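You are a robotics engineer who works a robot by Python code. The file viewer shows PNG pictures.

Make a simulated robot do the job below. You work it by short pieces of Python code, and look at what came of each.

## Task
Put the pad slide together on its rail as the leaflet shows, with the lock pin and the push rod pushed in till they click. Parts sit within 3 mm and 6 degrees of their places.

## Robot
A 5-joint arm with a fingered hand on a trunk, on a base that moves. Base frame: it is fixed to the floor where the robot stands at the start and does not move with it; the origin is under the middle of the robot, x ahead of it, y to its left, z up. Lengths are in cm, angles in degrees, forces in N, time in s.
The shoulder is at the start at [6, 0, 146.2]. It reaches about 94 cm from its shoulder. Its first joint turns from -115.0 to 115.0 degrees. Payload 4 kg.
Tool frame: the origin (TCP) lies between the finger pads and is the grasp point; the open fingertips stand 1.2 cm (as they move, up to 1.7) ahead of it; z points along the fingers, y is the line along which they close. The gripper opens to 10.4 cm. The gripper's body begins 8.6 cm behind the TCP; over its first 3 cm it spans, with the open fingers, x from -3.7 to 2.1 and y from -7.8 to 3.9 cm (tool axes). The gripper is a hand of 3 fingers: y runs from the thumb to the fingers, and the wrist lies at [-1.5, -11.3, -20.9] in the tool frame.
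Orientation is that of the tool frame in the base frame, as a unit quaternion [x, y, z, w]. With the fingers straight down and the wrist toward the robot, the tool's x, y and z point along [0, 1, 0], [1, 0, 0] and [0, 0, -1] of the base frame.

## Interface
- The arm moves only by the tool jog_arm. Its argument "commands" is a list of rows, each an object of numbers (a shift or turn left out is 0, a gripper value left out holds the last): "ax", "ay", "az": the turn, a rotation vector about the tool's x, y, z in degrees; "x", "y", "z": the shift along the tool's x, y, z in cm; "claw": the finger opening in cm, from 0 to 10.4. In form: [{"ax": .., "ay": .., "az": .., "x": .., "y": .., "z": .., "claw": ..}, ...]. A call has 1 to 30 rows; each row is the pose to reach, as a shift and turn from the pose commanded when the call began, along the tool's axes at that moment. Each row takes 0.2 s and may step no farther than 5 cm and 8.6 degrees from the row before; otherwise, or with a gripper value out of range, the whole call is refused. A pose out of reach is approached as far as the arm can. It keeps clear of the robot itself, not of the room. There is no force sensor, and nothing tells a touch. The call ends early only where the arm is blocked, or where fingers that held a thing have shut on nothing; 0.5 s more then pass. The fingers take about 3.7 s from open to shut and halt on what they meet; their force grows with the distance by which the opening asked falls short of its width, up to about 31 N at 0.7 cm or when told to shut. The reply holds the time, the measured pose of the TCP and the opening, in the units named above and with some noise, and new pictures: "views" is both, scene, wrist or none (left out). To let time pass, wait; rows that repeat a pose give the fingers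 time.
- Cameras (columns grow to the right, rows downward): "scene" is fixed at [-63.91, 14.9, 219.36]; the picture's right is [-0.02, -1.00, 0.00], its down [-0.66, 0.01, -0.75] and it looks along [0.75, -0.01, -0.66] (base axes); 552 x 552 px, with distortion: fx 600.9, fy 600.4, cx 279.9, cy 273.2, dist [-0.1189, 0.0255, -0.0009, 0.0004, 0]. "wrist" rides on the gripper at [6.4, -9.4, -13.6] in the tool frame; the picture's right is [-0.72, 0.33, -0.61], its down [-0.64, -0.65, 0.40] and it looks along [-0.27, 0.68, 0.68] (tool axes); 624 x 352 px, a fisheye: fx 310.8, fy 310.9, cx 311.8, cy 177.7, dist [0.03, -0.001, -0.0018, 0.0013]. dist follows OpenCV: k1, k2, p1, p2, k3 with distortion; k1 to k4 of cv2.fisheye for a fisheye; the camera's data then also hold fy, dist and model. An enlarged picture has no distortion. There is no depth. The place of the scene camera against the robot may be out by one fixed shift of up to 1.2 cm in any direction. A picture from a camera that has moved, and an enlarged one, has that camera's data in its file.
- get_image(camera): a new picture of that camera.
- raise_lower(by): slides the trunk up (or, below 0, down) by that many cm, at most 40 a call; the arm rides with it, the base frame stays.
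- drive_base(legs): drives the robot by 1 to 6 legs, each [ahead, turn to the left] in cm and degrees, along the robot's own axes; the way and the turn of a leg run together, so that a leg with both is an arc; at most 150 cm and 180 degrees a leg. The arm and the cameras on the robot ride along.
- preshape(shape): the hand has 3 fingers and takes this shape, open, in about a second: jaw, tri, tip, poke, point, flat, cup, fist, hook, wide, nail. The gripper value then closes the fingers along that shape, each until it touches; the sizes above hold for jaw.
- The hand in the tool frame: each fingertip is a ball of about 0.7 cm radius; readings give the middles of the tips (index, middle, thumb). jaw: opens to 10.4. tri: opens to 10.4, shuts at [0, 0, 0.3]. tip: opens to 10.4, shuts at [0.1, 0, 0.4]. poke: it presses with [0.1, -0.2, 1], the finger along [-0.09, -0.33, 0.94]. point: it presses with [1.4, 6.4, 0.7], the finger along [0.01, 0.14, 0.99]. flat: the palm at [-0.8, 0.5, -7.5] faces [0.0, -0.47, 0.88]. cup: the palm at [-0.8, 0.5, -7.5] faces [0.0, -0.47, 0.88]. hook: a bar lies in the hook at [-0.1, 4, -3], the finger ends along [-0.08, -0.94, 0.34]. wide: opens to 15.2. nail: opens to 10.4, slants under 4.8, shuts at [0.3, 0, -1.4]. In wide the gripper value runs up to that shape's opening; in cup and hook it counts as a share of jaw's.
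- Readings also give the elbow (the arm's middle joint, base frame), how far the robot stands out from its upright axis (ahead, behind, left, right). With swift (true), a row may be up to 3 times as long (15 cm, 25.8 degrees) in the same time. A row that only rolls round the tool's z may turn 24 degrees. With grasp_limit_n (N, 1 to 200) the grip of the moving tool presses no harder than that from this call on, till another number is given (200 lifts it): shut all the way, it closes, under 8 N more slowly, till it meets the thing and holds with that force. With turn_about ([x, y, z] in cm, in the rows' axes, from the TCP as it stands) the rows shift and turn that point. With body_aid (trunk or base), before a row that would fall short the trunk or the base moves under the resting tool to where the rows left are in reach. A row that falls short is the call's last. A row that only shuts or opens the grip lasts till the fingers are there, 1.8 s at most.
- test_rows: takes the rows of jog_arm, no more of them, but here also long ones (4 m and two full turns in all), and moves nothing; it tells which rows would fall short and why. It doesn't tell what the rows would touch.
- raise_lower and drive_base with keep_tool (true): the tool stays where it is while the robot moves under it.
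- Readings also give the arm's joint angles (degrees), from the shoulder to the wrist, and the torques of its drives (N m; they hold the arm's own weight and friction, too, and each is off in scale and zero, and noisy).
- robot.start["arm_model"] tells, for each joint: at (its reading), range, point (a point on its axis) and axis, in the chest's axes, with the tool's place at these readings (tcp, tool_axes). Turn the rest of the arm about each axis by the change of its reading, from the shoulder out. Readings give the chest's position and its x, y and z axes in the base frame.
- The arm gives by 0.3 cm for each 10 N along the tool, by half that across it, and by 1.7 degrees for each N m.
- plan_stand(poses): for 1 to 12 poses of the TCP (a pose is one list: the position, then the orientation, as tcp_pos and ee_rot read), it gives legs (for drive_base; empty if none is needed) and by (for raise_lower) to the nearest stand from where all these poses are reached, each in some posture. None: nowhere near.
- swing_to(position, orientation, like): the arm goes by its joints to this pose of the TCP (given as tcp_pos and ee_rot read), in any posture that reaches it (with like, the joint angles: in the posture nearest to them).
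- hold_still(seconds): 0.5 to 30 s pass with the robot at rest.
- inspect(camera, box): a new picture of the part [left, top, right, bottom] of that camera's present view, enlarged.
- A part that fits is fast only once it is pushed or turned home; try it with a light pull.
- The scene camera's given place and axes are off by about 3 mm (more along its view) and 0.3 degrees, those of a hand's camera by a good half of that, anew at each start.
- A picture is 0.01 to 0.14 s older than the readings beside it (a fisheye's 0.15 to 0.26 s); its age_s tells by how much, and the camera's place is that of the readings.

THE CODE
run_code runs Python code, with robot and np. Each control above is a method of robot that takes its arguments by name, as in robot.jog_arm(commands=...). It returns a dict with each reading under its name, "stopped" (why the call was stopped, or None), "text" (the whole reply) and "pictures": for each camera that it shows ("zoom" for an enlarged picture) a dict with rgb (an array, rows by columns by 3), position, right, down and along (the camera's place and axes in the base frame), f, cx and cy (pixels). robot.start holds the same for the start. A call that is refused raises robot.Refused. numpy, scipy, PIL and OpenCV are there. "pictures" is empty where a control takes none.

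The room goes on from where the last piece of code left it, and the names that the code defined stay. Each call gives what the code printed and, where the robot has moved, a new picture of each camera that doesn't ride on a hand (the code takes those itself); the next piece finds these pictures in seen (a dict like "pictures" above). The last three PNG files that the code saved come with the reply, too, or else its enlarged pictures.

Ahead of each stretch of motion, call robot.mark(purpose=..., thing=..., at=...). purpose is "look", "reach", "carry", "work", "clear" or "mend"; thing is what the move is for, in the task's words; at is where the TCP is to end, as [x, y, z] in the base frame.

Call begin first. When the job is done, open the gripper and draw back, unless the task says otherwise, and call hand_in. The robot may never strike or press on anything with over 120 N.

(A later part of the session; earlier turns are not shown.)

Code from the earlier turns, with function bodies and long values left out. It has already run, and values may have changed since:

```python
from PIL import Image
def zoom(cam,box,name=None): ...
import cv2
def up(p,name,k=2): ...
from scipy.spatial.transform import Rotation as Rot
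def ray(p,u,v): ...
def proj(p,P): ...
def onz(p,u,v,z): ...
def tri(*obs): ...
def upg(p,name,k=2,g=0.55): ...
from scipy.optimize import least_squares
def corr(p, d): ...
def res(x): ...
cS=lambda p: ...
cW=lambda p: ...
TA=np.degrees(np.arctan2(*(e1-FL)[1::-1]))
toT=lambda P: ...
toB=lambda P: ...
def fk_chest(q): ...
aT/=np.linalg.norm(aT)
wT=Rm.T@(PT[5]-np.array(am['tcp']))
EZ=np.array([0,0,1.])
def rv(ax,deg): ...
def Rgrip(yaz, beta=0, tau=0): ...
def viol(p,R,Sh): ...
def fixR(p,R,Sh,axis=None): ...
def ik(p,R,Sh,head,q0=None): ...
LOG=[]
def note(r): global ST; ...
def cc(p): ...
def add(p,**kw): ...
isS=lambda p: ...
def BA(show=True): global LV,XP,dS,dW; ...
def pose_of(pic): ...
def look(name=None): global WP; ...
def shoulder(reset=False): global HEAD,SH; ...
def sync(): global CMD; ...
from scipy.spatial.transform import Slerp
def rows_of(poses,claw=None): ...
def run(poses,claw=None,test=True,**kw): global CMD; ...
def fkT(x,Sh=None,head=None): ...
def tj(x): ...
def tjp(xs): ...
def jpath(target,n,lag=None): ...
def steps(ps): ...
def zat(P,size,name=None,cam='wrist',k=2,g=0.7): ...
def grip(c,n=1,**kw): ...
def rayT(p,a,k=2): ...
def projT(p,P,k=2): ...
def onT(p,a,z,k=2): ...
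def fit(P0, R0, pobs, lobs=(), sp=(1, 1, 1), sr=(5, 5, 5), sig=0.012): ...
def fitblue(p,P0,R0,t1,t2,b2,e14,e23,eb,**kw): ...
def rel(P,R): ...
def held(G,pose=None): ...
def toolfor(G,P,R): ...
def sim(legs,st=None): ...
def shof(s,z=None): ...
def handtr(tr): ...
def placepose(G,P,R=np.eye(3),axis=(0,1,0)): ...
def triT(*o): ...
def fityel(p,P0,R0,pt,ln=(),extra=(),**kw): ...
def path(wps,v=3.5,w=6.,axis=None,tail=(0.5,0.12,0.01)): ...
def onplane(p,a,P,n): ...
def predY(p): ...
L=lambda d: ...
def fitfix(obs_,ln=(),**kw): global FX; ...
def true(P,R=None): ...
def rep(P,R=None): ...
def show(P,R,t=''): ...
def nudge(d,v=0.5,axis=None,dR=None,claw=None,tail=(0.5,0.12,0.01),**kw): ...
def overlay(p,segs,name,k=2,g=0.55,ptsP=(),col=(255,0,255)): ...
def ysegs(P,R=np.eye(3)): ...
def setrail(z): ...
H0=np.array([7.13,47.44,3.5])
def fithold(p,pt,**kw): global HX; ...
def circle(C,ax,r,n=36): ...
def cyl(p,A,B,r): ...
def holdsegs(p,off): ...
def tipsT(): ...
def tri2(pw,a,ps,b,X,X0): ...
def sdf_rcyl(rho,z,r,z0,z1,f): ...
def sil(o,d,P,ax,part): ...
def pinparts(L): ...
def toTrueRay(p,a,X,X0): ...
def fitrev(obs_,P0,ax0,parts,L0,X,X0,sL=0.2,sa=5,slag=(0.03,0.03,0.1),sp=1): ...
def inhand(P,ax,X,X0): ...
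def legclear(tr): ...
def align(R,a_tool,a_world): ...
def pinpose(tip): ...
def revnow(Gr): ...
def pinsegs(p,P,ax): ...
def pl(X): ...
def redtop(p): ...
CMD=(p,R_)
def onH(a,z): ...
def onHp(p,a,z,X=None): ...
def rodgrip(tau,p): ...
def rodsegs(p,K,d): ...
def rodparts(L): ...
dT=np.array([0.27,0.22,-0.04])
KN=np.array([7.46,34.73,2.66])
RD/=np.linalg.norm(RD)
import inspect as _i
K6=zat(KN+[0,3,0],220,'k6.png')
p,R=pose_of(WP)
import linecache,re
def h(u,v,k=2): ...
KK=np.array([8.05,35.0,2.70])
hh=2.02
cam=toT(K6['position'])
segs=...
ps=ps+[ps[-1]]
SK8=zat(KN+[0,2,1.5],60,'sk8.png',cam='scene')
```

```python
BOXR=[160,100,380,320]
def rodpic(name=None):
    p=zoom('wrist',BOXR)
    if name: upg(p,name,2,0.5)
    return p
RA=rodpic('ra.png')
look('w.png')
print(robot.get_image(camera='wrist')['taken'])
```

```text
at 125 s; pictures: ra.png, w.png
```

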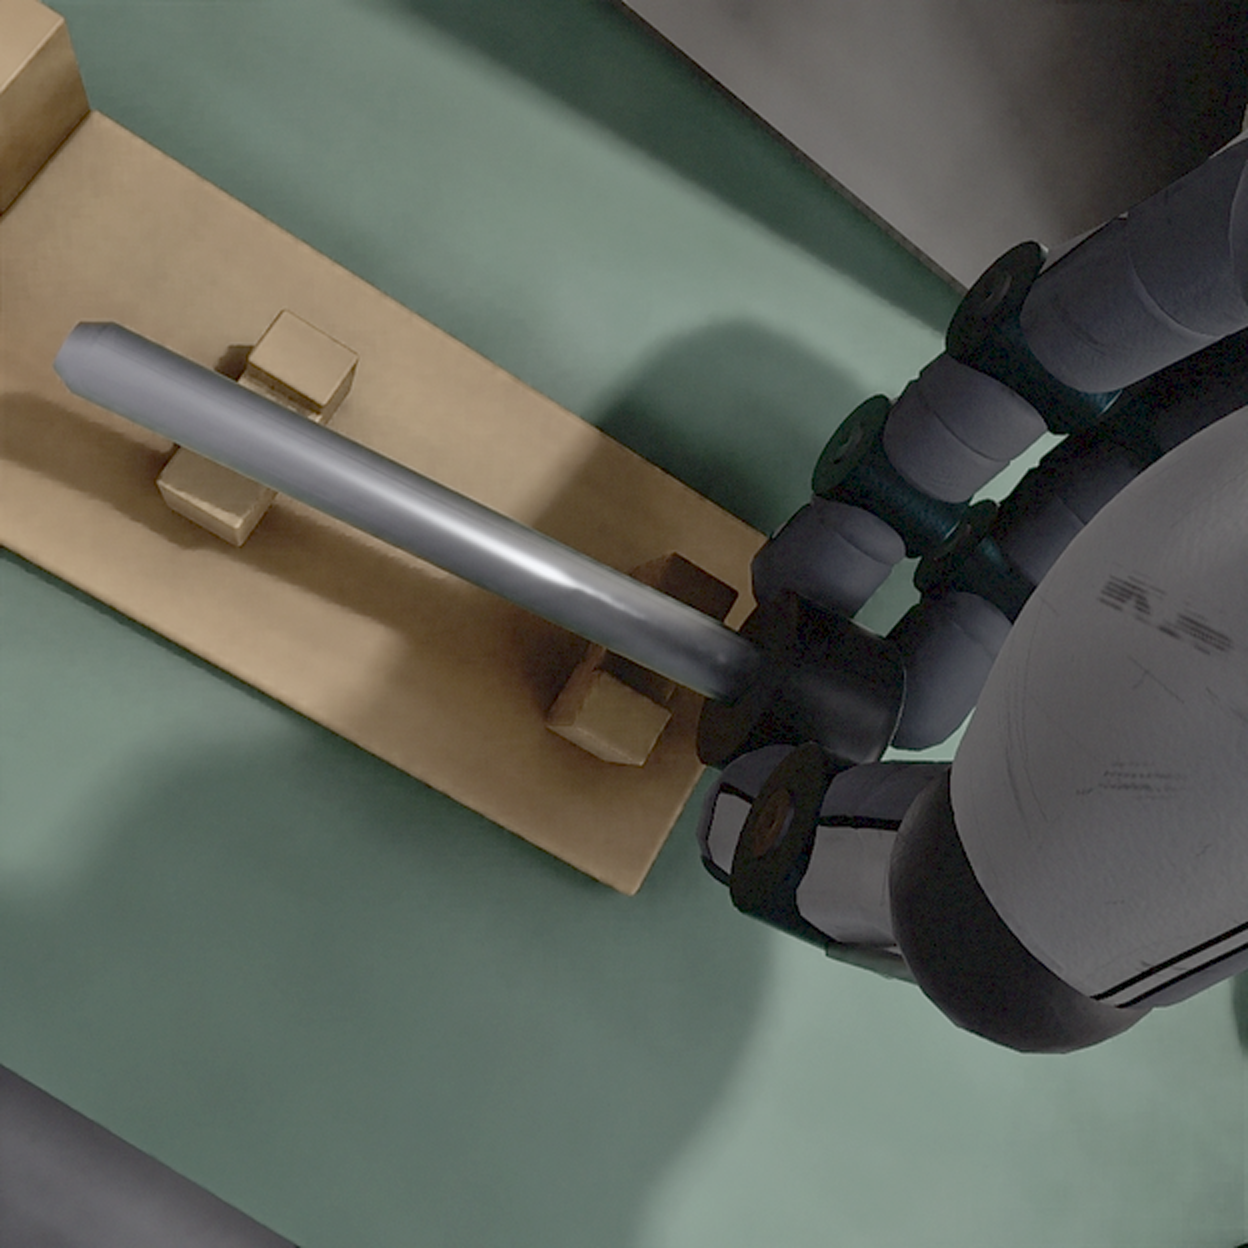

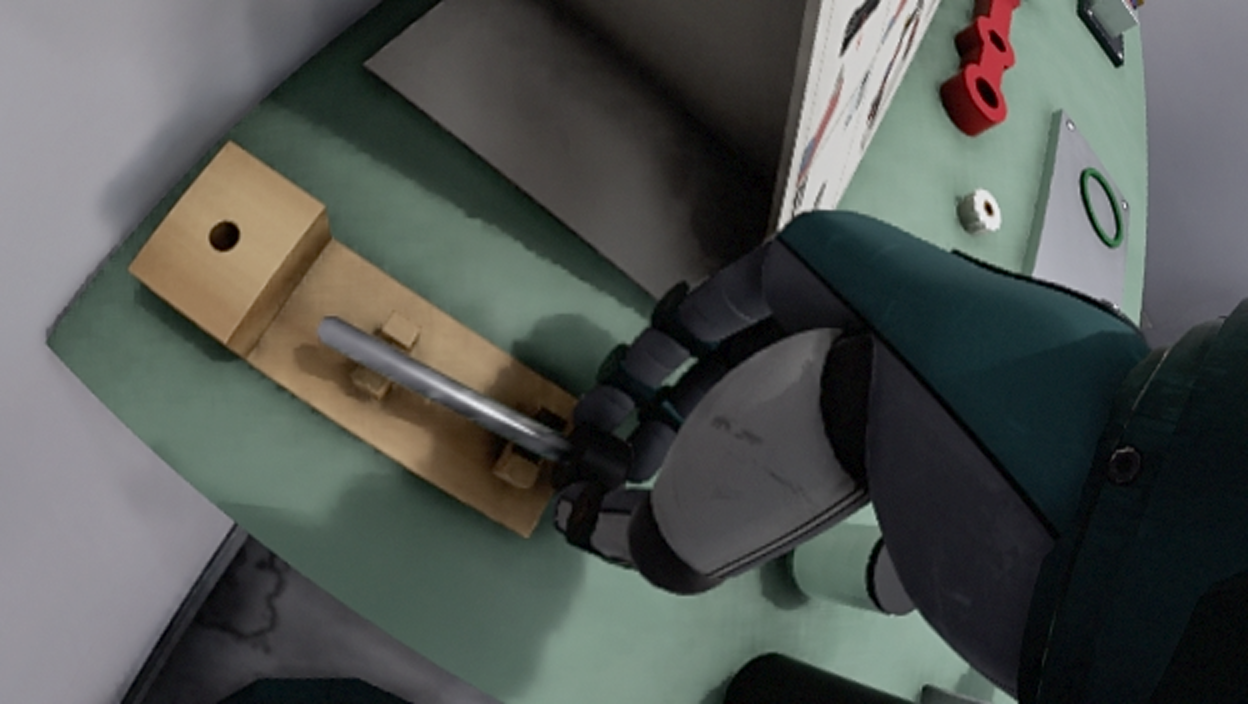

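```python
from scipy.ndimage import map_coordinates,gaussian_filter
def edgepts(p,a,b,n=6,w=10,k=2,g_=0.6):
    im=gaussian_filter((p['rgb']/255.)**g_,(0.7,0.7,0));a=np.array(a,float);b=np.array(b,float)
    t=(b-a)/np.linalg.norm(b-a);nn=np.array([-t[1],t[0]]);out=[]
    ss=np.arange(-w,w+.01,0.25)
    for f in np.linspace(0,1,n):
        c=a+f*(b-a);prof=0
        for o in np.arange(-8,9,2):
            q=(c+o*t+ss[:,None]*nn+.5)/k-.5
            prof=prof+np.stack([map_coordinates(im[...,j],[q[:,1],q[:,0]],order=3) for j in range(3)],1)
        gr=np.linalg.norm(np.gradient(prof,axis=0),axis=1);out.append(ss[np.argmax(gr)])
    out=np.array(out);fs=np.linspace(0,1,n)
    s=least_squares(lambda x:x[0]+x[1]*fs-out,[np.median(out),0],loss='cauchy',f_scale=0.5).x
    print(' edge',np.round(out,1).tolist())
    return [tuple(a+f*(b-a)+(s[0]+s[1]*f)*nn) for f in (0,.5,1)]
fithold(WP,dict(tlb=(130,268),trb=(232,142),trf=(326,206),tlf=(226,343),hole=(224,236),fl=(527,537),br=(331,238),bl=(245,358)))
ob=[(RA,'s',edgepts(RA,(130,331),(620,574))+edgepts(RA,(95,404),(680,684))+[(65,346)]),(RA,'h',[(830,609),(870,630),(697,745),(903,700)]),
    (SK8,'s',edgepts(SK8,(315,377),(490,479))+edgepts(SK8,(290,416),(480,529))+[(270,379)]),(SK8,'h',[(680,686),(668,537)])]
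P_,ax_,L_=fitrev(ob,KN+[0,0,1.5],[-0.15,1,0],rodparts,8.5,HX,H0)
GR=inhand(P_,ax_,HX,H0);print(GR)
K_,d_=revnow(GR);overlay(RA,rodsegs(RA,K_,d_),'o.png');overlay(SK8,rodsegs(SK8,P_,ax_),'o2.png')
```

```text
fit [ 6.86 47.78  3.43] rpy [-0.32  0.43  3.51] maxres 7.9 sd [0.01 0.01 0.02 0.16 0.17 0.06]
 offset [-0.27  0.34 -0.07]
 edge [-1.0, -2.2, -1.0, -1.2, -1.0, -1.8]
 edge [-0.2, 0.5, -0.8, -0.8, -0.2, -0.5]
 edge [-1.0, -0.5, -0.2, 0.0, 6.2, 0.5]
 edge [3.0, 1.8, 2.0, 2.0, 3.0, -2.8]
P [ 7.63 34.75  4.22] ax [-0.122, 0.992, 0.012] L 8.5 tip [ 6.59 43.18  4.33] lag [-0.12  0.05  0.02] res 5.4 sd [0.01 0.02 0.06 0.19 0.26 0.03]
(array([0.48, 0.45, 0.1 ]), array([ 0.98, -0.16,  0.16]))
at 125 s; pictures: o.png, o2.png
```

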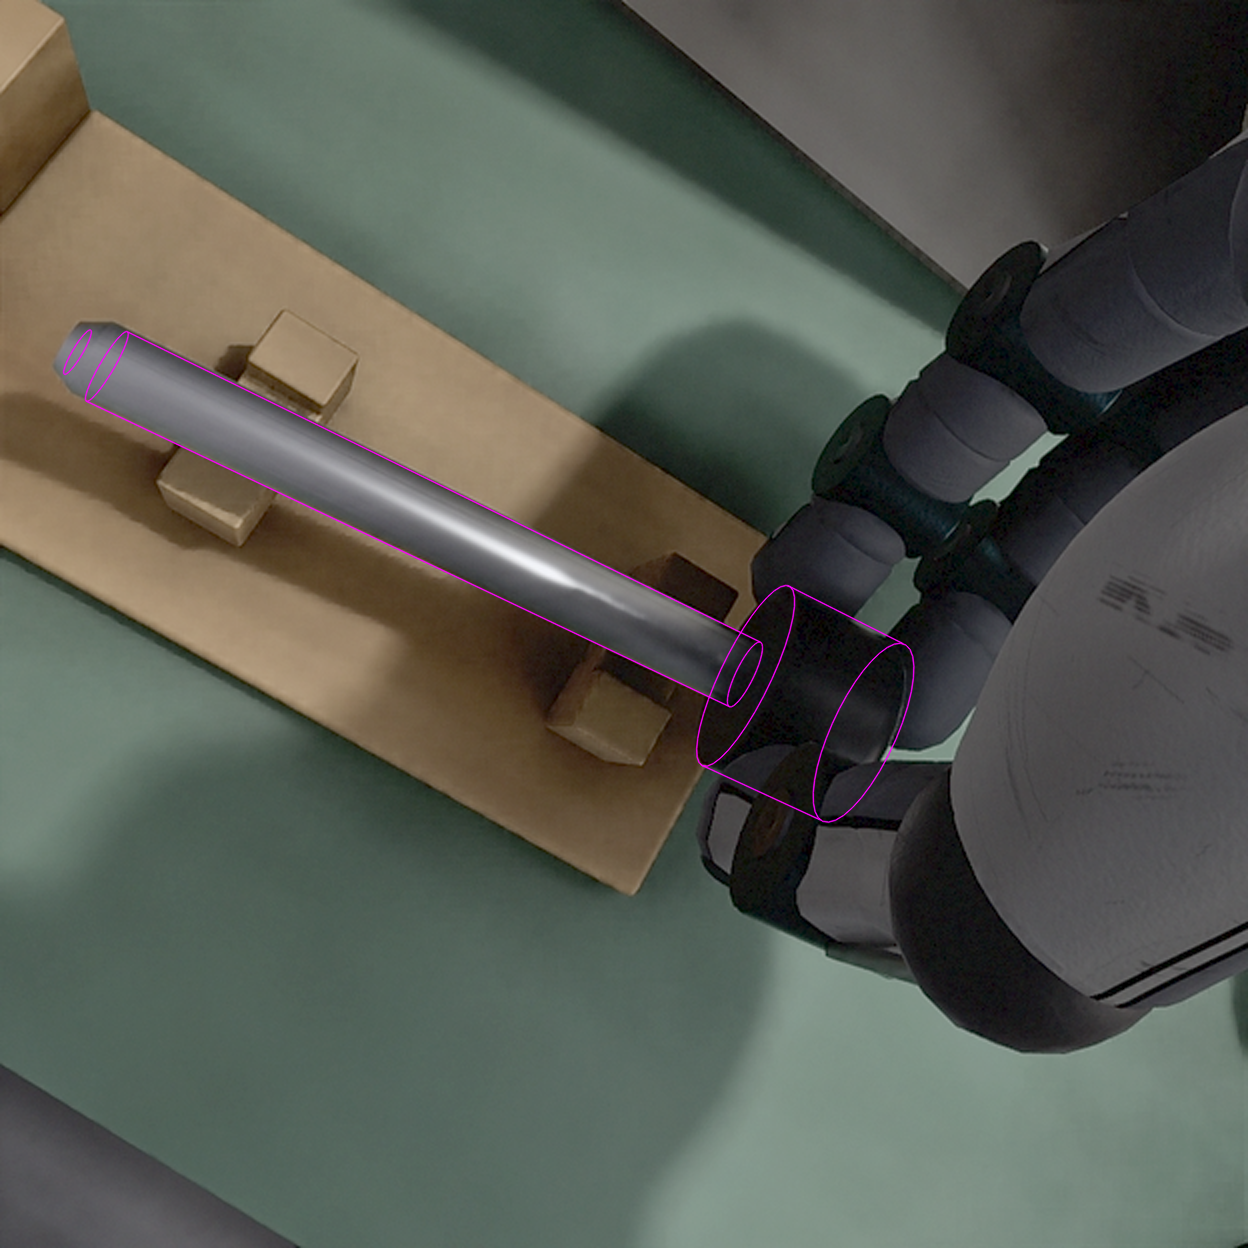

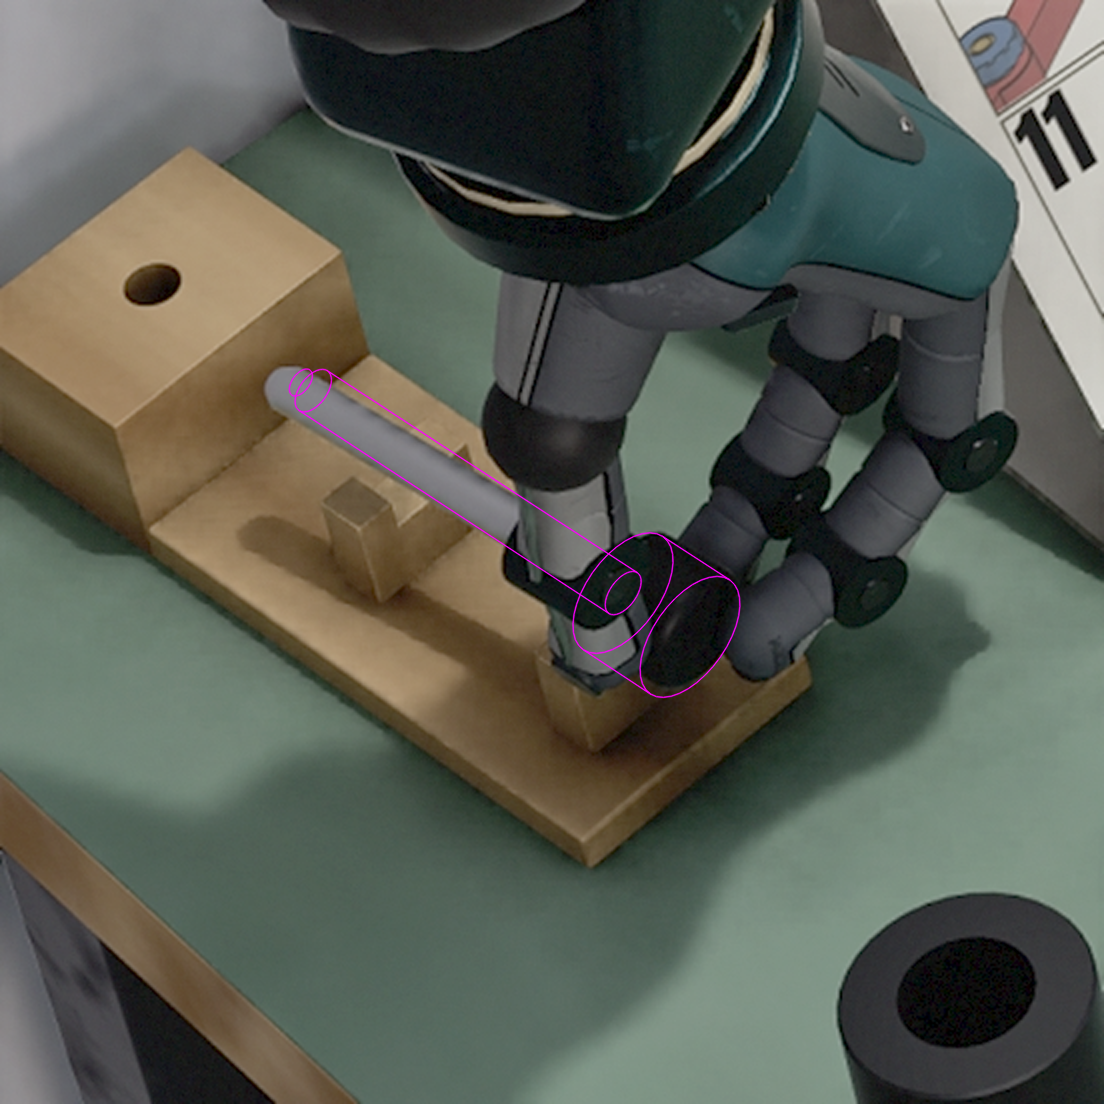

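```python
XX=(KN+np.array([0.5,0.25,0.05]),rv(EZ,-0.3))
P_,ax_,L_=fitrev(ob,KN+[0,0,1.5],[-0.15,1,0],rodparts,8.5,XX,KN,slag=(0.1,0.1,0.1))
GR=inhand(P_,ax_,XX,KN);print(GR[0],GR[1].round(3).tolist())
K_,d_=revnow(GR);overlay(SK8,rodsegs(SK8,P_,ax_),'o2.png')
print(aT,wT)
print(ST['text'])
```

```text
P [ 7.65 34.88  4.07] ax [-0.192, 0.978, 0.075] L 8.45 tip [ 6.03 43.15  4.7 ] lag [ 0.16 -0.08 -0.  ] res 1.0 sd [0.02 0.02 0.07 0.19 0.25 0.03]
[0.44 0.49 0.18] [0.978, -0.186, 0.097]
[-0.   0.6  0.8] [ -1.51 -11.35 -20.93]
time: 124.6
tcp_pos: [49.96, 55.93, 82.49]
ee_rot: [0.901, 0.382, -0.035, -0.204]
opening: 1.89
shape: jaw
fingertips: [[0.64, 1.68, 0.34], [-1.1, 1.26, 0.14], [-0.1, -1.2, 0.1]]
joint angles: [-42.9, 77.2, 0.0, 74.3, 0.0, 13.7, 21.5]
joint torques: [0.26, -21.6, -0.02, -4.92, 0.01, -0.45, -0.09]
elbow: [27.13, 63.12, 135.23]
joints allow a turn about the tool's z of: [0.0, 0.0]
trunk travel left (down, up): [-82.7, 16.3]
robot x, y, heading: [-6.39, 82.38, -67.2]
stands out: [54.1, 28.6, 45.8, 32.6]
chest position: [-5.98, 82.51, 131.41]
chest axes: [[0.3913, -0.9203, 0.0], [0.9203, 0.3913, -0.0002], [0.0002, 0.0001, 1.0]]
at 125 s; pictures: o2.png
```

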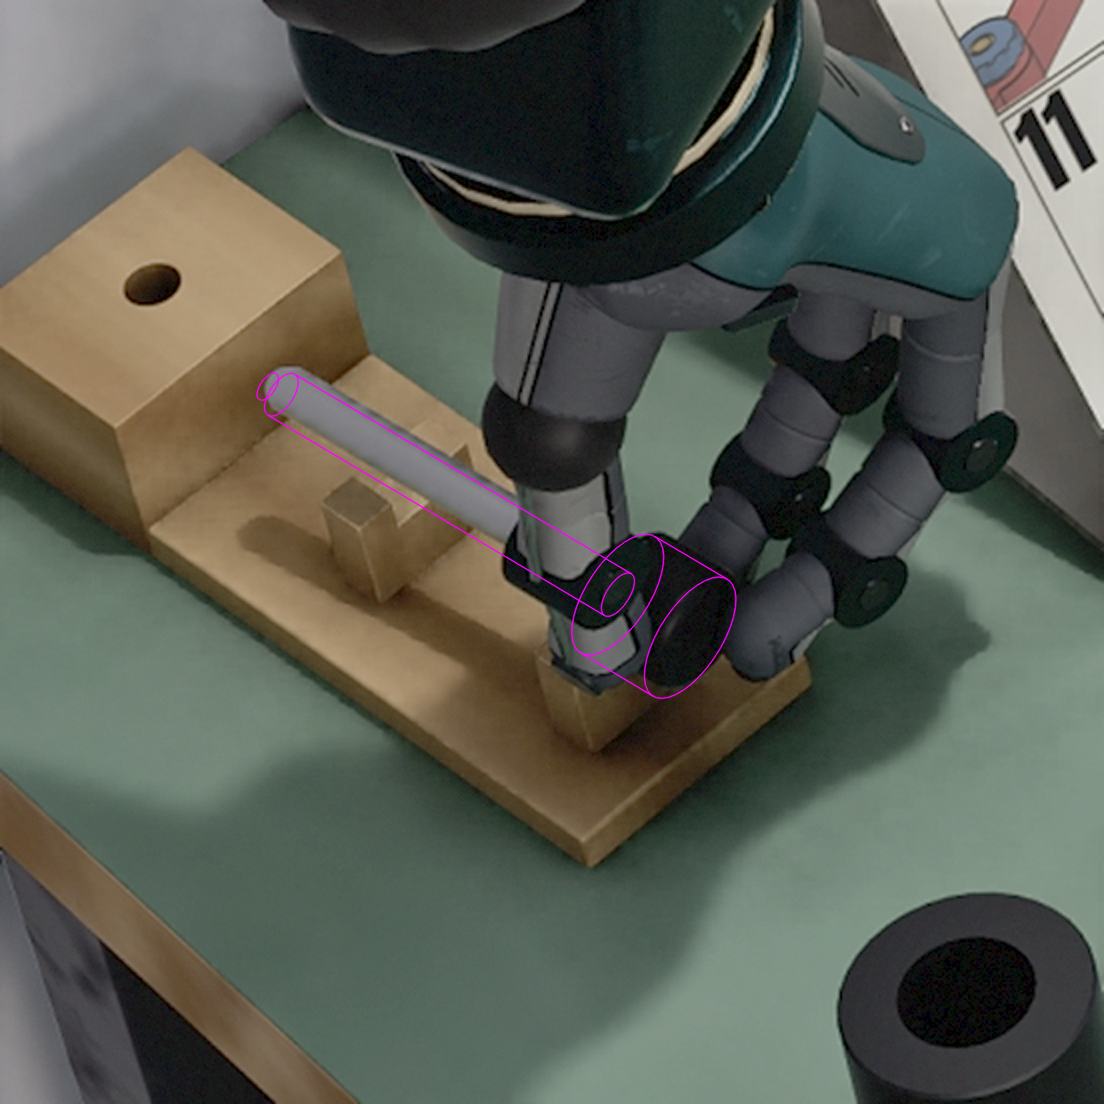

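```python
EU=np.array([1.,0,0]);EV=np.array([0,1.,0])
def Rrod(tau,G=None,d=None):
    G=GR if G is None else G
    d=-EU if d is None else d
    return align(Rgrip(90,0,tau),G[1],d)
def poseK(K,tau,G=None,d=None):
    G=GR if G is None else G
    R=Rrod(tau,G,d);return np.array(K,float)-R@G[0],R
for tau in (10,15,20,25,30):
    p,R=poseK([92.9,12.16,4.19],tau)
    print('tau',tau,'roll',(R@aT).round(3).tolist(),'tips',((np.array([[0.63,1.7,0.35],[-1.1,1.3,0.2],[0,-1.35,0.2]])+dT)@R.T+p).round(2).tolist())
    for su in (94,98,102,106,110):
        Sh=np.array([su,-37,53.3])
        print('   su',su,[round(viol(*poseK([ku,12.16,4.19],tau),Sh),2) for ku in (100,98,96,94,92.9)],ik(*poseK([93,12.16,4.19],tau),Sh,12)[0].round(0))
```

```text
tau 10 roll [0.034, 0.451, -0.892] tips [[92.71, 13.61, 3.84], [94.34, 12.91, 3.95], [92.77, 10.57, 4.49]]
   su 94 [np.float64(2.9), np.float64(1.66), np.float64(0.41), np.float64(-0.85), np.float64(-1.55)] [-76.  70. 104. -20.  10.]
   su 98 [np.float64(0.41), np.float64(-0.85), np.float64(-2.12), np.float64(-3.38), np.float64(-4.07)] [-80.  70. 104. -20.  14.]
   su 102 [np.float64(-2.12), np.float64(-3.38), np.float64(-4.63), np.float64(-5.86), np.float64(-6.52)] [-85.  70. 103. -19.  18.]
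   su 106 [np.float64(-4.63), np.float64(-5.86), np.float64(-7.05), np.float64(-8.22), np.float64(-8.84)] [-89.  70. 101. -17.  22.]
   su 110 [np.float64(-7.05), np.float64(-8.22), np.float64(-9.34), np.float64(-10.42), np.float64(-10.99)] [-93.  71.  99. -15.  26.]
tau 15 roll [0.034, 0.371, -0.928] tips [[92.71, 13.58, 3.71], [94.34, 12.88, 3.88], [92.77, 10.6, 4.63]]
   su 94 [np.float64(1.86), np.float64(0.89), np.float64(-0.1), np.float64(-1.09), np.float64(-1.64)] [-76.  69. 101. -12.  10.]
   su 98 [np.float64(-0.1), np.float64(-1.09), np.float64(-2.08), np.float64(-3.07), np.float64(-3.62)] [-81.  69. 101. -12.  14.]
   su 102 [np.float64(-2.08), np.float64(-3.07), np.float64(-4.05), np.float64(-5.02), np.float64(-5.54)] [-85.  70. 100. -11.  18.]
   su 106 [np.float64(-4.05), np.float64(-5.02), np.float64(-5.96), np.float64(-6.87), np.float64(-7.36)] [-89.  70.  98.  -9.  22.]
   su 110 [np.float64(-5.96), np.float64(-6.87), np.float64(-7.76), np.float64(-8.61), np.float64(-9.06)] [-93.  71.  95.  -7.  26.]
tau 20 roll [0.034, 0.289, -0.957] tips [[92.71, 13.53, 3.59], [94.34, 12.85, 3.82], [92.77, 10.64, 4.77]]
   su 94 [np.float64(0.88), np.float64(0.16), np.float64(-0.58), np.float64(-1.32), np.float64(-1.72)] [-76.  70.  97.  -4.  10.]
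   su 98 [np.float64(-0.58), np.float64(-1.32), np.float64(-2.05), np.float64(-2.79), np.float64(-3.19)] [-81.  70.  97.  -3.  14.]
   su 102 [np.float64(-2.05), np.float64(-2.79), np.float64(-3.52), np.float64(-4.23), np.float64(-4.62)] [-85.  70.  96.  -2.  19.]
   su 106 [np.float64(-3.52), np.float64(-4.23), np.float64(-4.93), np.float64(-5.61), np.float64(-5.97)] [-89.  71.  94.  -1.  23.]
   su 110 [np.float64(-4.93), np.float64(-5.61), np.float64(-6.26), np.float64(-6.89), np.float64(-7.23)] [-93.  71.  92.   1.  27.]
tau 25 roll [0.034, 0.204, -0.978] tips [[92.71, 13.47, 3.47], [94.34, 12.82, 3.76], [92.77, 10.7, 4.9]]
   su 94 [np.float64(-0.03), np.float64(-0.53), np.float64(-1.03), np.float64(-1.53), np.float64(-1.8)] [-76.  70.  93.   5.  10.]
   su 98 [np.float64(-1.03), np.float64(-1.53), np.float64(-2.03), np.float64(-2.52), np.float64(-2.79)] [-81.  71.  93.   5.  15.]
   su 102 [np.float64(-2.03), np.float64(-2.52), np.float64(-3.01), np.float64(-3.49), np.float64(-3.75)] [-85.  71.  92.   6.  19.]
   su 106 [np.float64(-3.01), np.float64(-3.49), np.float64(-3.96), np.float64(-4.42), np.float64(-4.66)] [-89.  71.  90.   8.  23.]
   su 110 [np.float64(-3.96), np.float64(-4.42), np.float64(-4.86), np.float64(-5.28), np.float64(-5.51)] [-93.  72.  87.  10.  27.]
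tau 30 roll [0.034, 0.118, -0.992] tips [[92.71, 13.41, 3.36], [94.34, 12.78, 3.71], [92.77, 10.77, 5.02]]
   su 94 [np.float64(-0.88), np.float64(-1.16), np.float64(-1.44), np.float64(-1.72), np.float64(-1.87)] [-76.  72.  88.  13.  10.]
   su 98 [np.float64(-1.44), np.float64(-1.72), np.float64(-2.0), np.float64(-2.27), np.float64(-2.42)] [-81.  72.  88.  14.  15.]
   su 102 [np.float64(-2.0), np.float64(-2.27), np.float64(-2.54), np.float64(-2.81), np.float64(-2.95)] [-85.  72.  87.  14.  19.]
   su 106 [np.float64(-2.54), np.float64(-2.81), np.float64(-3.06), np.float64(-3.31), np.float64(-3.44)] [-89.  73.  85.  16.  23.]
   su 110 [np.float64(-3.06), np.float64(-3.31), np.float64(-3.55), np.float64(-3.78), np.float64(-3.9)] [-93.  74.  82.  18.  27.]
at 125 s; pictures: none, as the robot has not moved
```

```python
last=None
for L in LOG:
    x,y,hd=L['robot x, y, heading'];c=np.r_[toT([x,y,0])[:2],hd-TA]
    if last is None or np.abs(c-last).max()>1: print(L['time'],c,L['stopped'],toT(L['tcp_pos']),L['joint angles'][0],L['stands out'])
    last=c
for legs in ([[0,-37],[40,0],[46,60],[70,0],[0,20]],[[0,-38],[38,0],[48,61],[62,0],[14,18]],[[6,-38],[35,0],[48,61],[62,0],[14,18]]):
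    tr=sim(legs);print(legs,tr[19::20].round(1).tolist(),legclear(tr))
```

```text
4.4 [ 46.42 -40.     1.16] None [ 74.04 -21.16  24.09] -36.3 [41.4, 28.6, 32.6, 32.6]
18.3 [ 97.83 -39.67  18.06] None [97.68 11.44  9.17] -76.5 [28.6, 28.6, 54.1, 32.6]
37.0 [ 31.08 -34.93  -6.44] None [65.16  5.46 10.18] -58.0 [35.5, 28.6, 45.9, 32.6]
57.5 [-49.88   0.29 -16.04] None [-5.87 28.62 14.06] -50.5 [41.4, 28.6, 42.6, 32.6]
79.8 [ 90.21 -40.19  29.96] None [96.92 11.74 18.68] -55.1 [37.6, 28.6, 44.9, 32.6]
115.9 [-51.09  14.68 -23.44] None [-8.57 40.2  14.03] -56.7 [36.8, 28.6, 45.7, 32.6]
[[0, -37], [40, 0], [46, 60], [70, 0], [0, 20]] [[-51.1, 14.7, -60.4], [-31.4, -20.1, -60.4], [6.5, -42.4, -0.4], [76.5, -42.9, -0.4], [76.5, -42.9, 19.6]] 39.823363634060954
[[0, -38], [38, 0], [48, 61], [62, 0], [14, 18]] [[-51.1, 14.7, -61.4], [-32.9, -18.7, -61.4], [6.3, -42.2, -0.4], [68.3, -42.7, -0.4], [82.1, -40.6, 17.6]] 40.45205731067332
[[6, -38], [35, 0], [48, 61], [62, 0], [14, 18]] [[-46.7, 10.7, -61.4], [-30.0, -20.0, -61.4], [9.3, -43.6, -0.4], [71.2, -44.0, -0.4], [85.0, -42.0, 17.6]] 38.537843906948595
at 125 s; pictures: none, as the robot has not moved
```

```python
ShF=np.array([90.5,-37,SH[2]]);hdF=24
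pF,RF=poseK([101.5,11,15],22);RF=fixR(pF,RF,ShF)[0];print(ik(pF,RF,ShF,hdF))
Q=rv(EZ,HEAD-hdF);pC=SH+Q@(pF-ShF);RC=Q@RF;print(pC,pC+RC@(GR[0]+8.5*GR[1]),ik(pC,RC,SH,HEAD))
sl=Slerp([0,1],Rot.from_matrix([CMD[1],RC]))
ps=path([(np.array([7.0,34.8,7.5]),sl(0.08).as_matrix()),(np.array([3.5,35.6,12]),sl(0.45).as_matrix()),(pC,RC)],v=2.0,w=4)
for p,R in ps: print(p,p+R@(GR[0]+8.5*GR[1]),p+R@np.array([0,4,-8.6]),ik(p,R,SH,HEAD)[0].round(0))
```

```text
(array([-50.99,  53.56, 104.31,   7.36,  -2.54]), np.float64(0.0036391369388682595))
[-2.78 36.29 15.35] [-8.36 43.16 14.72] (array([-50.99,  53.56, 104.31,   7.36,  -2.54]), np.float64(0.0036391369388669294))
[ 7.68 34.68  5.6 ] [ 6.31 43.45  5.9 ] [14.72 34.06 11.92] [-43.  75.  76.  14.  21.]
[ 7.05 34.79  7.39] [ 5.45 43.52  7.65] [14.09 34.39 13.73] [-44.  72.  79.  14.  20.]
[ 6.13 35.    9.06] [ 3.99 43.62  9.2 ] [13.15 35.13 15.44] [-45.  69.  83.  13.  17.]
[ 4.92 35.31 10.62] [ 2.22 43.77 10.64] [11.88 35.97 17.03] [-45.  66.  87.  13.  14.]
[ 3.63 35.58 11.89] [ 0.38 43.84 11.79] [10.5  36.78 18.32] [-46.  63.  90.  12.  11.]
[ 2.36 35.77 12.88] [-1.43 43.8  12.66] [ 9.1  37.5  19.33] [-47.  61.  93.  11.   8.]
[ 1.03 35.95 13.78] [-3.29 43.7  13.44] [ 7.6  38.19 20.23] [-48.  58.  97.  10.   5.]
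[-0.37 36.1  14.54] [-5.18 43.55 14.09] [ 6.01 38.85 20.99] [-49.  56. 100.   9.   2.]
[-1.83 36.22 15.11] [-7.12 43.33 14.55] [ 4.32 39.47 21.56] [-50.  55. 103.   8.  -1.]
[-2.58 36.27 15.3 ] [-8.1 43.2 14.7] [ 3.44 39.76 21.75] [-51.  54. 104.   8.  -2.]
[-2.76 36.28 15.34] [-8.34 43.17 14.72] [ 3.23 39.82 21.79] [-51.  54. 104.   7.  -3.]
[-2.78 36.29 15.35] [-8.36 43.16 14.72] [ 3.21 39.83 21.79] [-51.  54. 104.   7.  -3.]
at 125 s; pictures: none, as the robot has not moved
```

```python
r=run(ps)
RB=rodpic('rb.png');print(ST['fingertips'],ST['stands out'])
for legs in ([[5,-42],[33,0],[50,65],[60,0],[18,24]],[[0,-38],[38,0],[48,61],[60,0],[16,24]]):
    tr=sim(legs);print(legs,tr[19::20].round(1).tolist(),legclear(tr));print(handtr(tr)[4::5].round(0).tolist())
```

```text
t 127.2 stop None tcpT [-2.71 36.24 15.19] open 1.65 base [-51.09  14.68] -23.44 q [-50.5  53.6 104.6   6.9  -2.8] tq [ -0.2  -18.4   -4.37  -0.17  -0.03]
rows 12 meas [-3.84 42.55 47.96] err [-1.06  6.26 32.62] [171.12 -39.7   12.84]
[[0.8, 1.71, 0.39], [-1.14, 1.3, 0.31], [-0.03, -1.2, 0.19]] [42.0, 28.6, 45.1, 32.6]
[[5, -42], [33, 0], [50, 65], [60, 0], [18, 24]] [[-47.6, 11.3, -65.4], [-33.9, -18.8, -65.4], [5.9, -44.5, -0.4], [65.9, -45.0, -0.4], [83.4, -41.4, 23.6]] 41.10610883510411
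[[2.0, 33.0], [5.0, 22.0], [7.0, 11.0], [6.0, 0.0], [10.0, -7.0], [13.0, -15.0], [16.0, -22.0], [20.0, -30.0], [28.0, -25.0], [33.0, -18.0], [37.0, -9.0], [38.0, -0.0], [53.0, -1.0], [68.0, -1.0], [83.0, -1.0], [98.0, -1.0], [98.0, 3.0], [98.0, 6.0], [97.0, 9.0], [95.0, 12.0]]
[[0, -38], [38, 0], [48, 61], [60, 0], [16, 24]] [[-51.1, 14.7, -61.4], [-32.9, -18.7, -61.4], [6.3, -42.2, -0.4], [66.3, -42.7, -0.4], [81.9, -39.5, 23.6]] 40.45205731067332
[[0.0, 34.0], [3.0, 26.0], [4.0, 17.0], [3.0, 8.0], [8.0, -1.0], [12.0, -9.0], [17.0, -17.0], [21.0, -26.0], [28.0, -21.0], [34.0, -14.0], [38.0, -7.0], [39.0, 2.0], [54.0, 2.0], [69.0, 2.0], [84.0, 2.0], [99.0, 1.0], [98.0, 5.0], [97.0, 8.0], [96.0, 11.0], [94.0, 14.0]]
at 127 s; pictures: scene, rb.png
```

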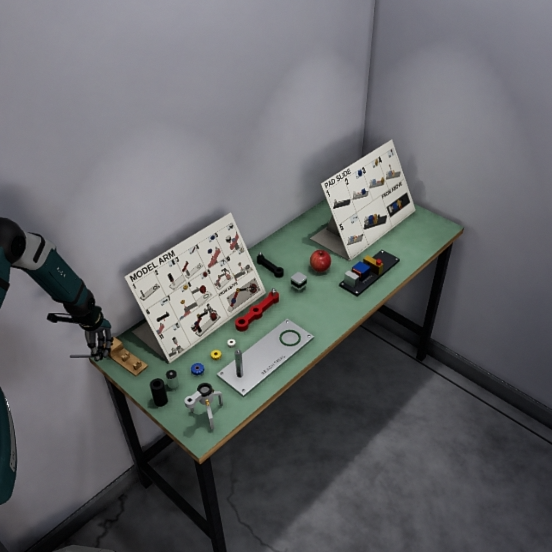

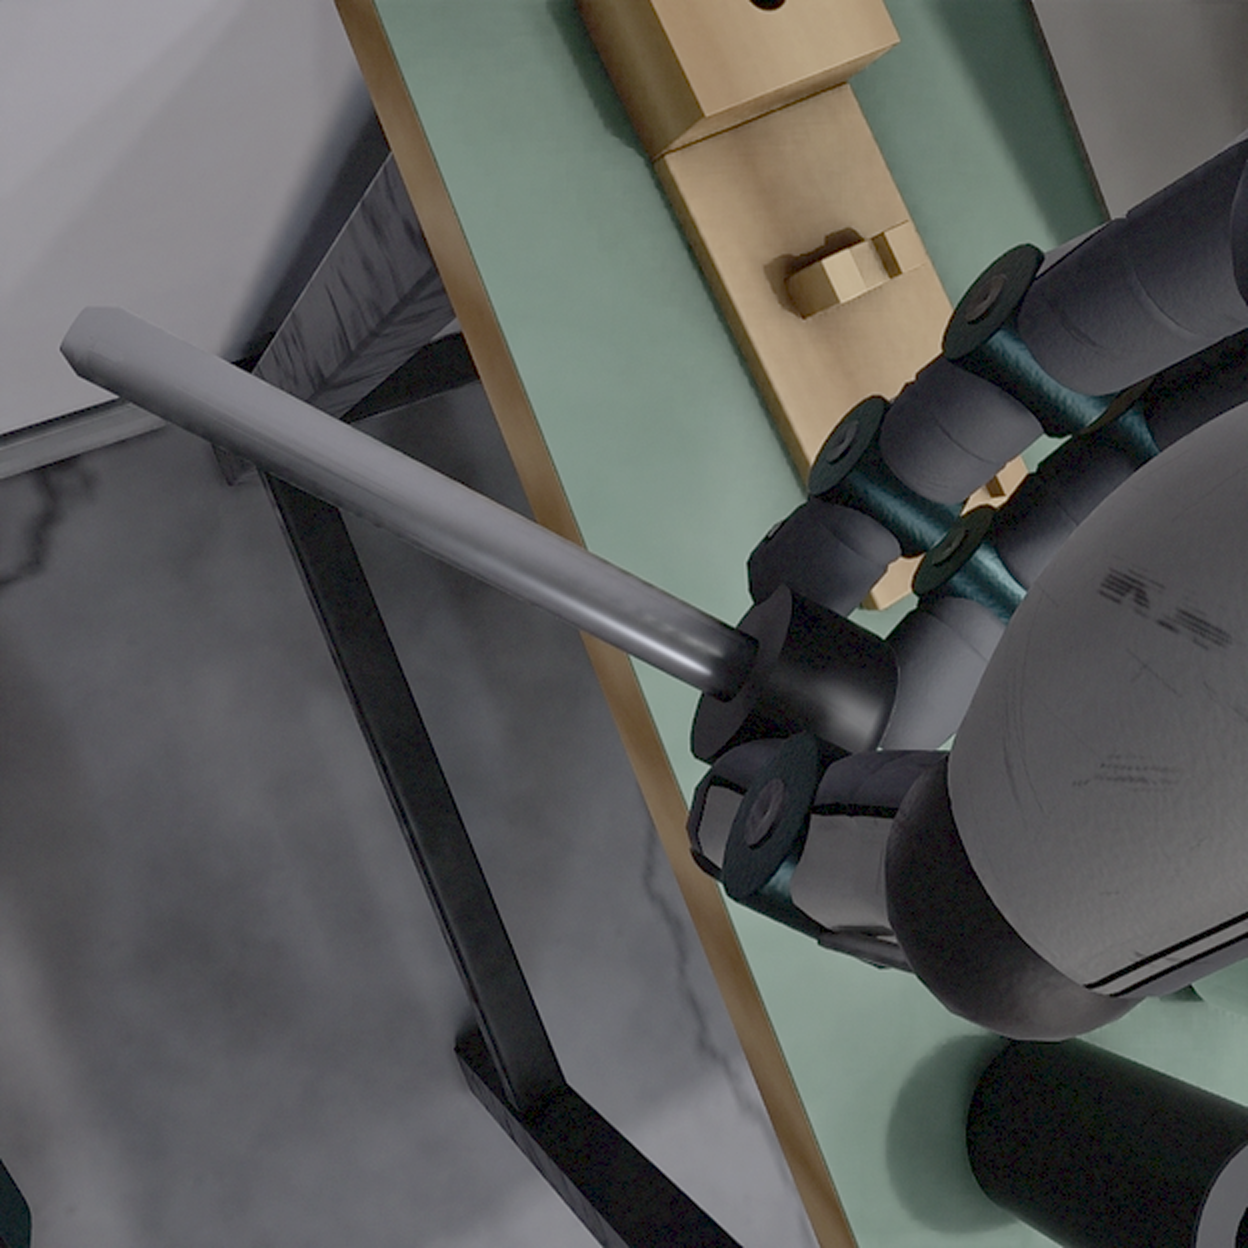

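```python
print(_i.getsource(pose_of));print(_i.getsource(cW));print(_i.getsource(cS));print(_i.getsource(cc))
names=['pC','RC','Q','sl','pF','RF','RA','RB','XX','GR','EU','EV','cam','c','d','t','L','g','ob','last','x','y','hd','tr','legs','KK','segs','op','px','su','Sh','tau','p','R','r','ps','f','n','P_','K_','d_','S','hh','k_','v_','l_']
import types
for fn,fo in list(globals().items()):
    if isinstance(fo,types.FunctionType) and fo.__code__.co_filename.startswith('code'):
        def gn(co):
            import dis
            s={i.argval for i in dis.get_instructions(co) if i.opname=='LOAD_GLOBAL'}
            for k in co.co_consts:
                if isinstance(k,types.CodeType): s|=gn(k)
            return s
        hit=gn(fo.__code__)&set(names)
        if hit: print(fn,hit)
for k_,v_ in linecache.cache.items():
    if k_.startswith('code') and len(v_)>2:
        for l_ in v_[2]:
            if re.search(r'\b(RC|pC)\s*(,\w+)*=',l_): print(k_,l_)
```

```text
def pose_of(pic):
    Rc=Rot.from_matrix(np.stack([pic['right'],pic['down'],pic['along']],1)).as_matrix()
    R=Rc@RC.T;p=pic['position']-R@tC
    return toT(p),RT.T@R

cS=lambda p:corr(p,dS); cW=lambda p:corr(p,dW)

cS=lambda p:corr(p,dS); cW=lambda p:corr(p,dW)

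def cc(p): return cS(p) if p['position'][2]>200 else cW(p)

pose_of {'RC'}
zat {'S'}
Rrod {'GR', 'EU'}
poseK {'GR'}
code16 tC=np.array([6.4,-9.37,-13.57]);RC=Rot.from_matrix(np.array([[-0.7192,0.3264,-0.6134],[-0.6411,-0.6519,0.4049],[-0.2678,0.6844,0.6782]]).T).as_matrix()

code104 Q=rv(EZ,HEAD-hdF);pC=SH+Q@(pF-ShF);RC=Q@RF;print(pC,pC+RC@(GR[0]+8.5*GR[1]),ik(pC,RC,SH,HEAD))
at 127 s; pictures: none, as the robot has not moved
```

```python
Rcarry=RC
RC=Rot.from_matrix(np.array([[-0.7192,0.3264,-0.6134],[-0.6411,-0.6519,0.4049],[-0.2678,0.6844,0.6782]]).T).as_matrix()
p,R=look();print(p,p-CMD[0],np.degrees(Rot.from_matrix(R@CMD[1].T).as_rotvec()))
RB2=rodpic()
def cmp(ps_,name='c.png',box=(320,230,520,470),k=3):
    ims=[cv2.resize((255*(q['rgb'][box[1]:box[3],box[0]:box[2]]/255.)**0.45).astype(np.uint8),None,fx=k,fy=k,interpolation=cv2.INTER_CUBIC) for q in ps_]
    for im in ims:
        for a in range(0,im.shape[1],100): im[::4,a]=(255,255,0)
        for a in range(0,im.shape[0],100): im[a,::4]=(255,255,0)
    Image.fromarray(np.hstack(ims)).save(name)
cmp([RA,RB,RB2])
SB=zat(p+[-2,3,0],60,'sb.png',cam='scene')
```

```text
[-2.8  36.22 15.26] [-0.03 -0.07 -0.08] [-0.14 -0.14 -0.03]
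at 127 s; pictures: c.png, sb.png
```

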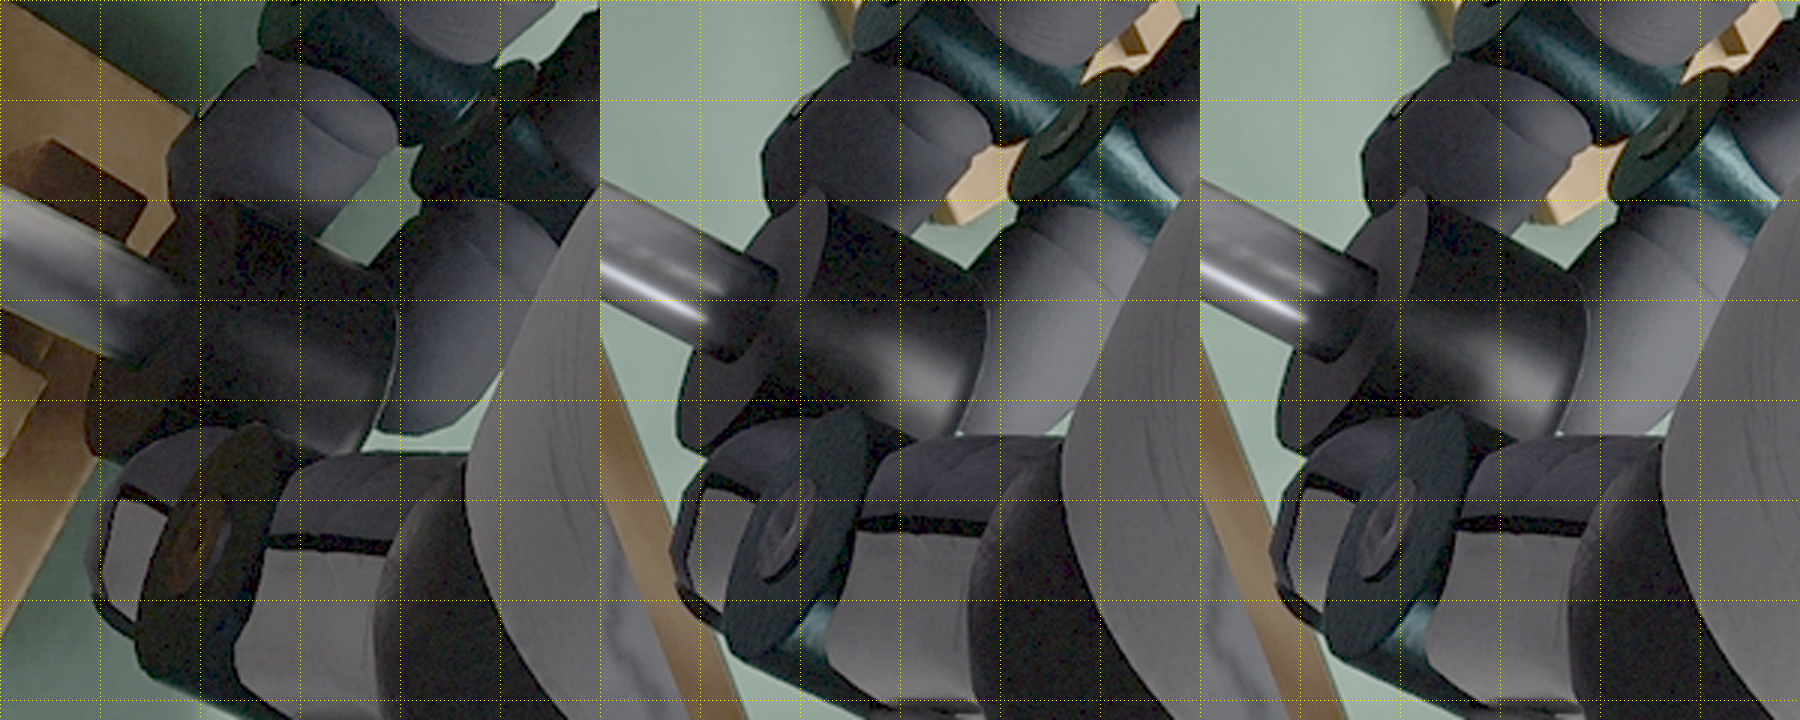

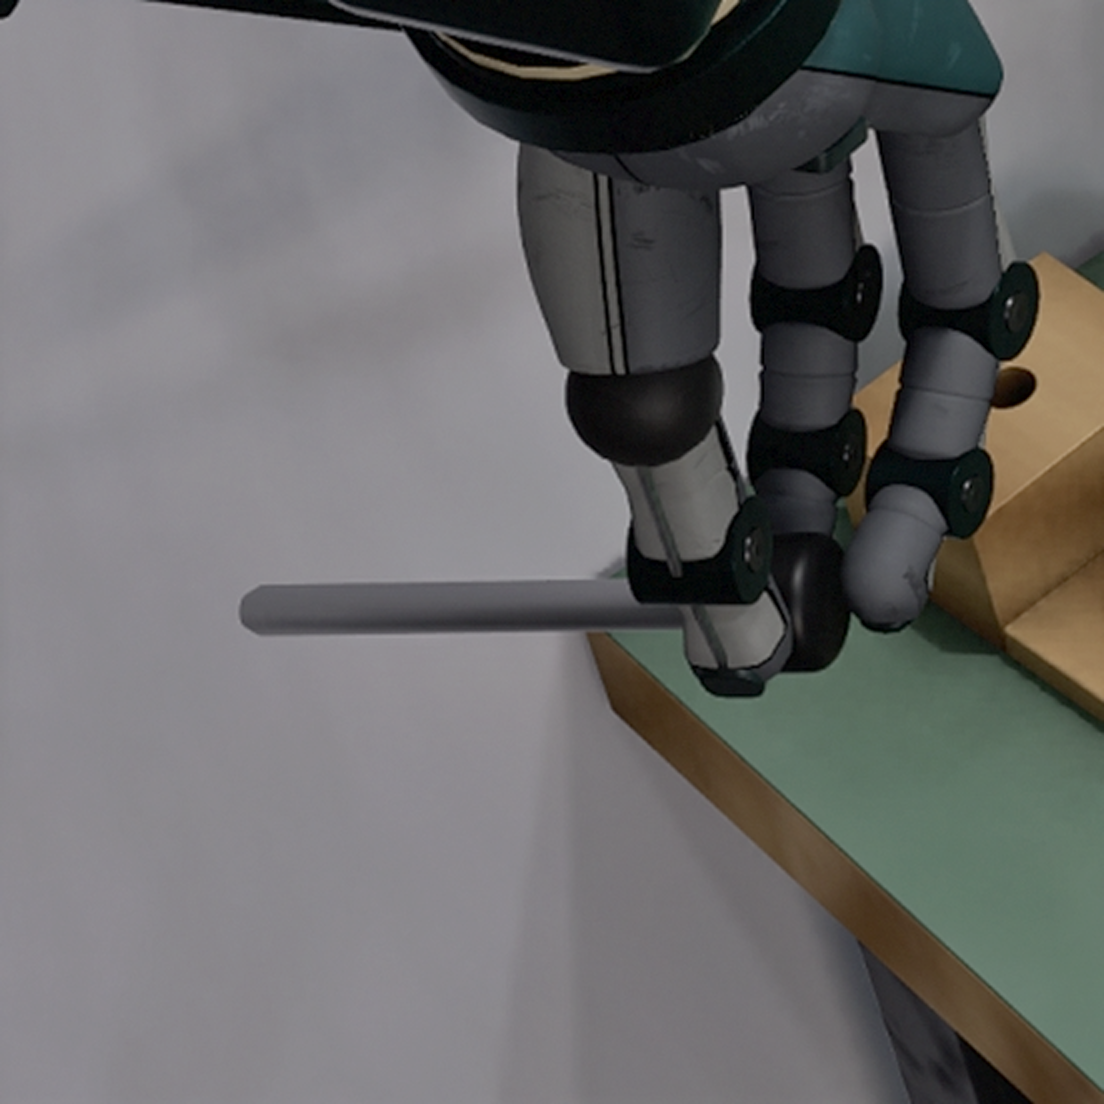

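```python
r=note(robot.drive_base(legs=[[5,-41]]));sync()
RC1=rodpic();cmp([RA,RB,RC1]);print(ST['fingertips'])
cmp([RA,RB,RC1],'c2.png',box=(0,120,200,260))
```

```text
t 130.1 stop None tcpT [ 2.81 -4.23 15.19] open 1.74 base [-47.54  11.61] -64.44 q [-50.5  53.6 104.7   7.   -2.7] tq [ -0.32 -18.44  -3.51  -0.37   0.02]
[[0.54, 1.67, 0.44], [-1.14, 1.3, 0.31], [-0.02, -1.26, 0.32]]
at 130 s; pictures: scene, c.png, c2.png
```

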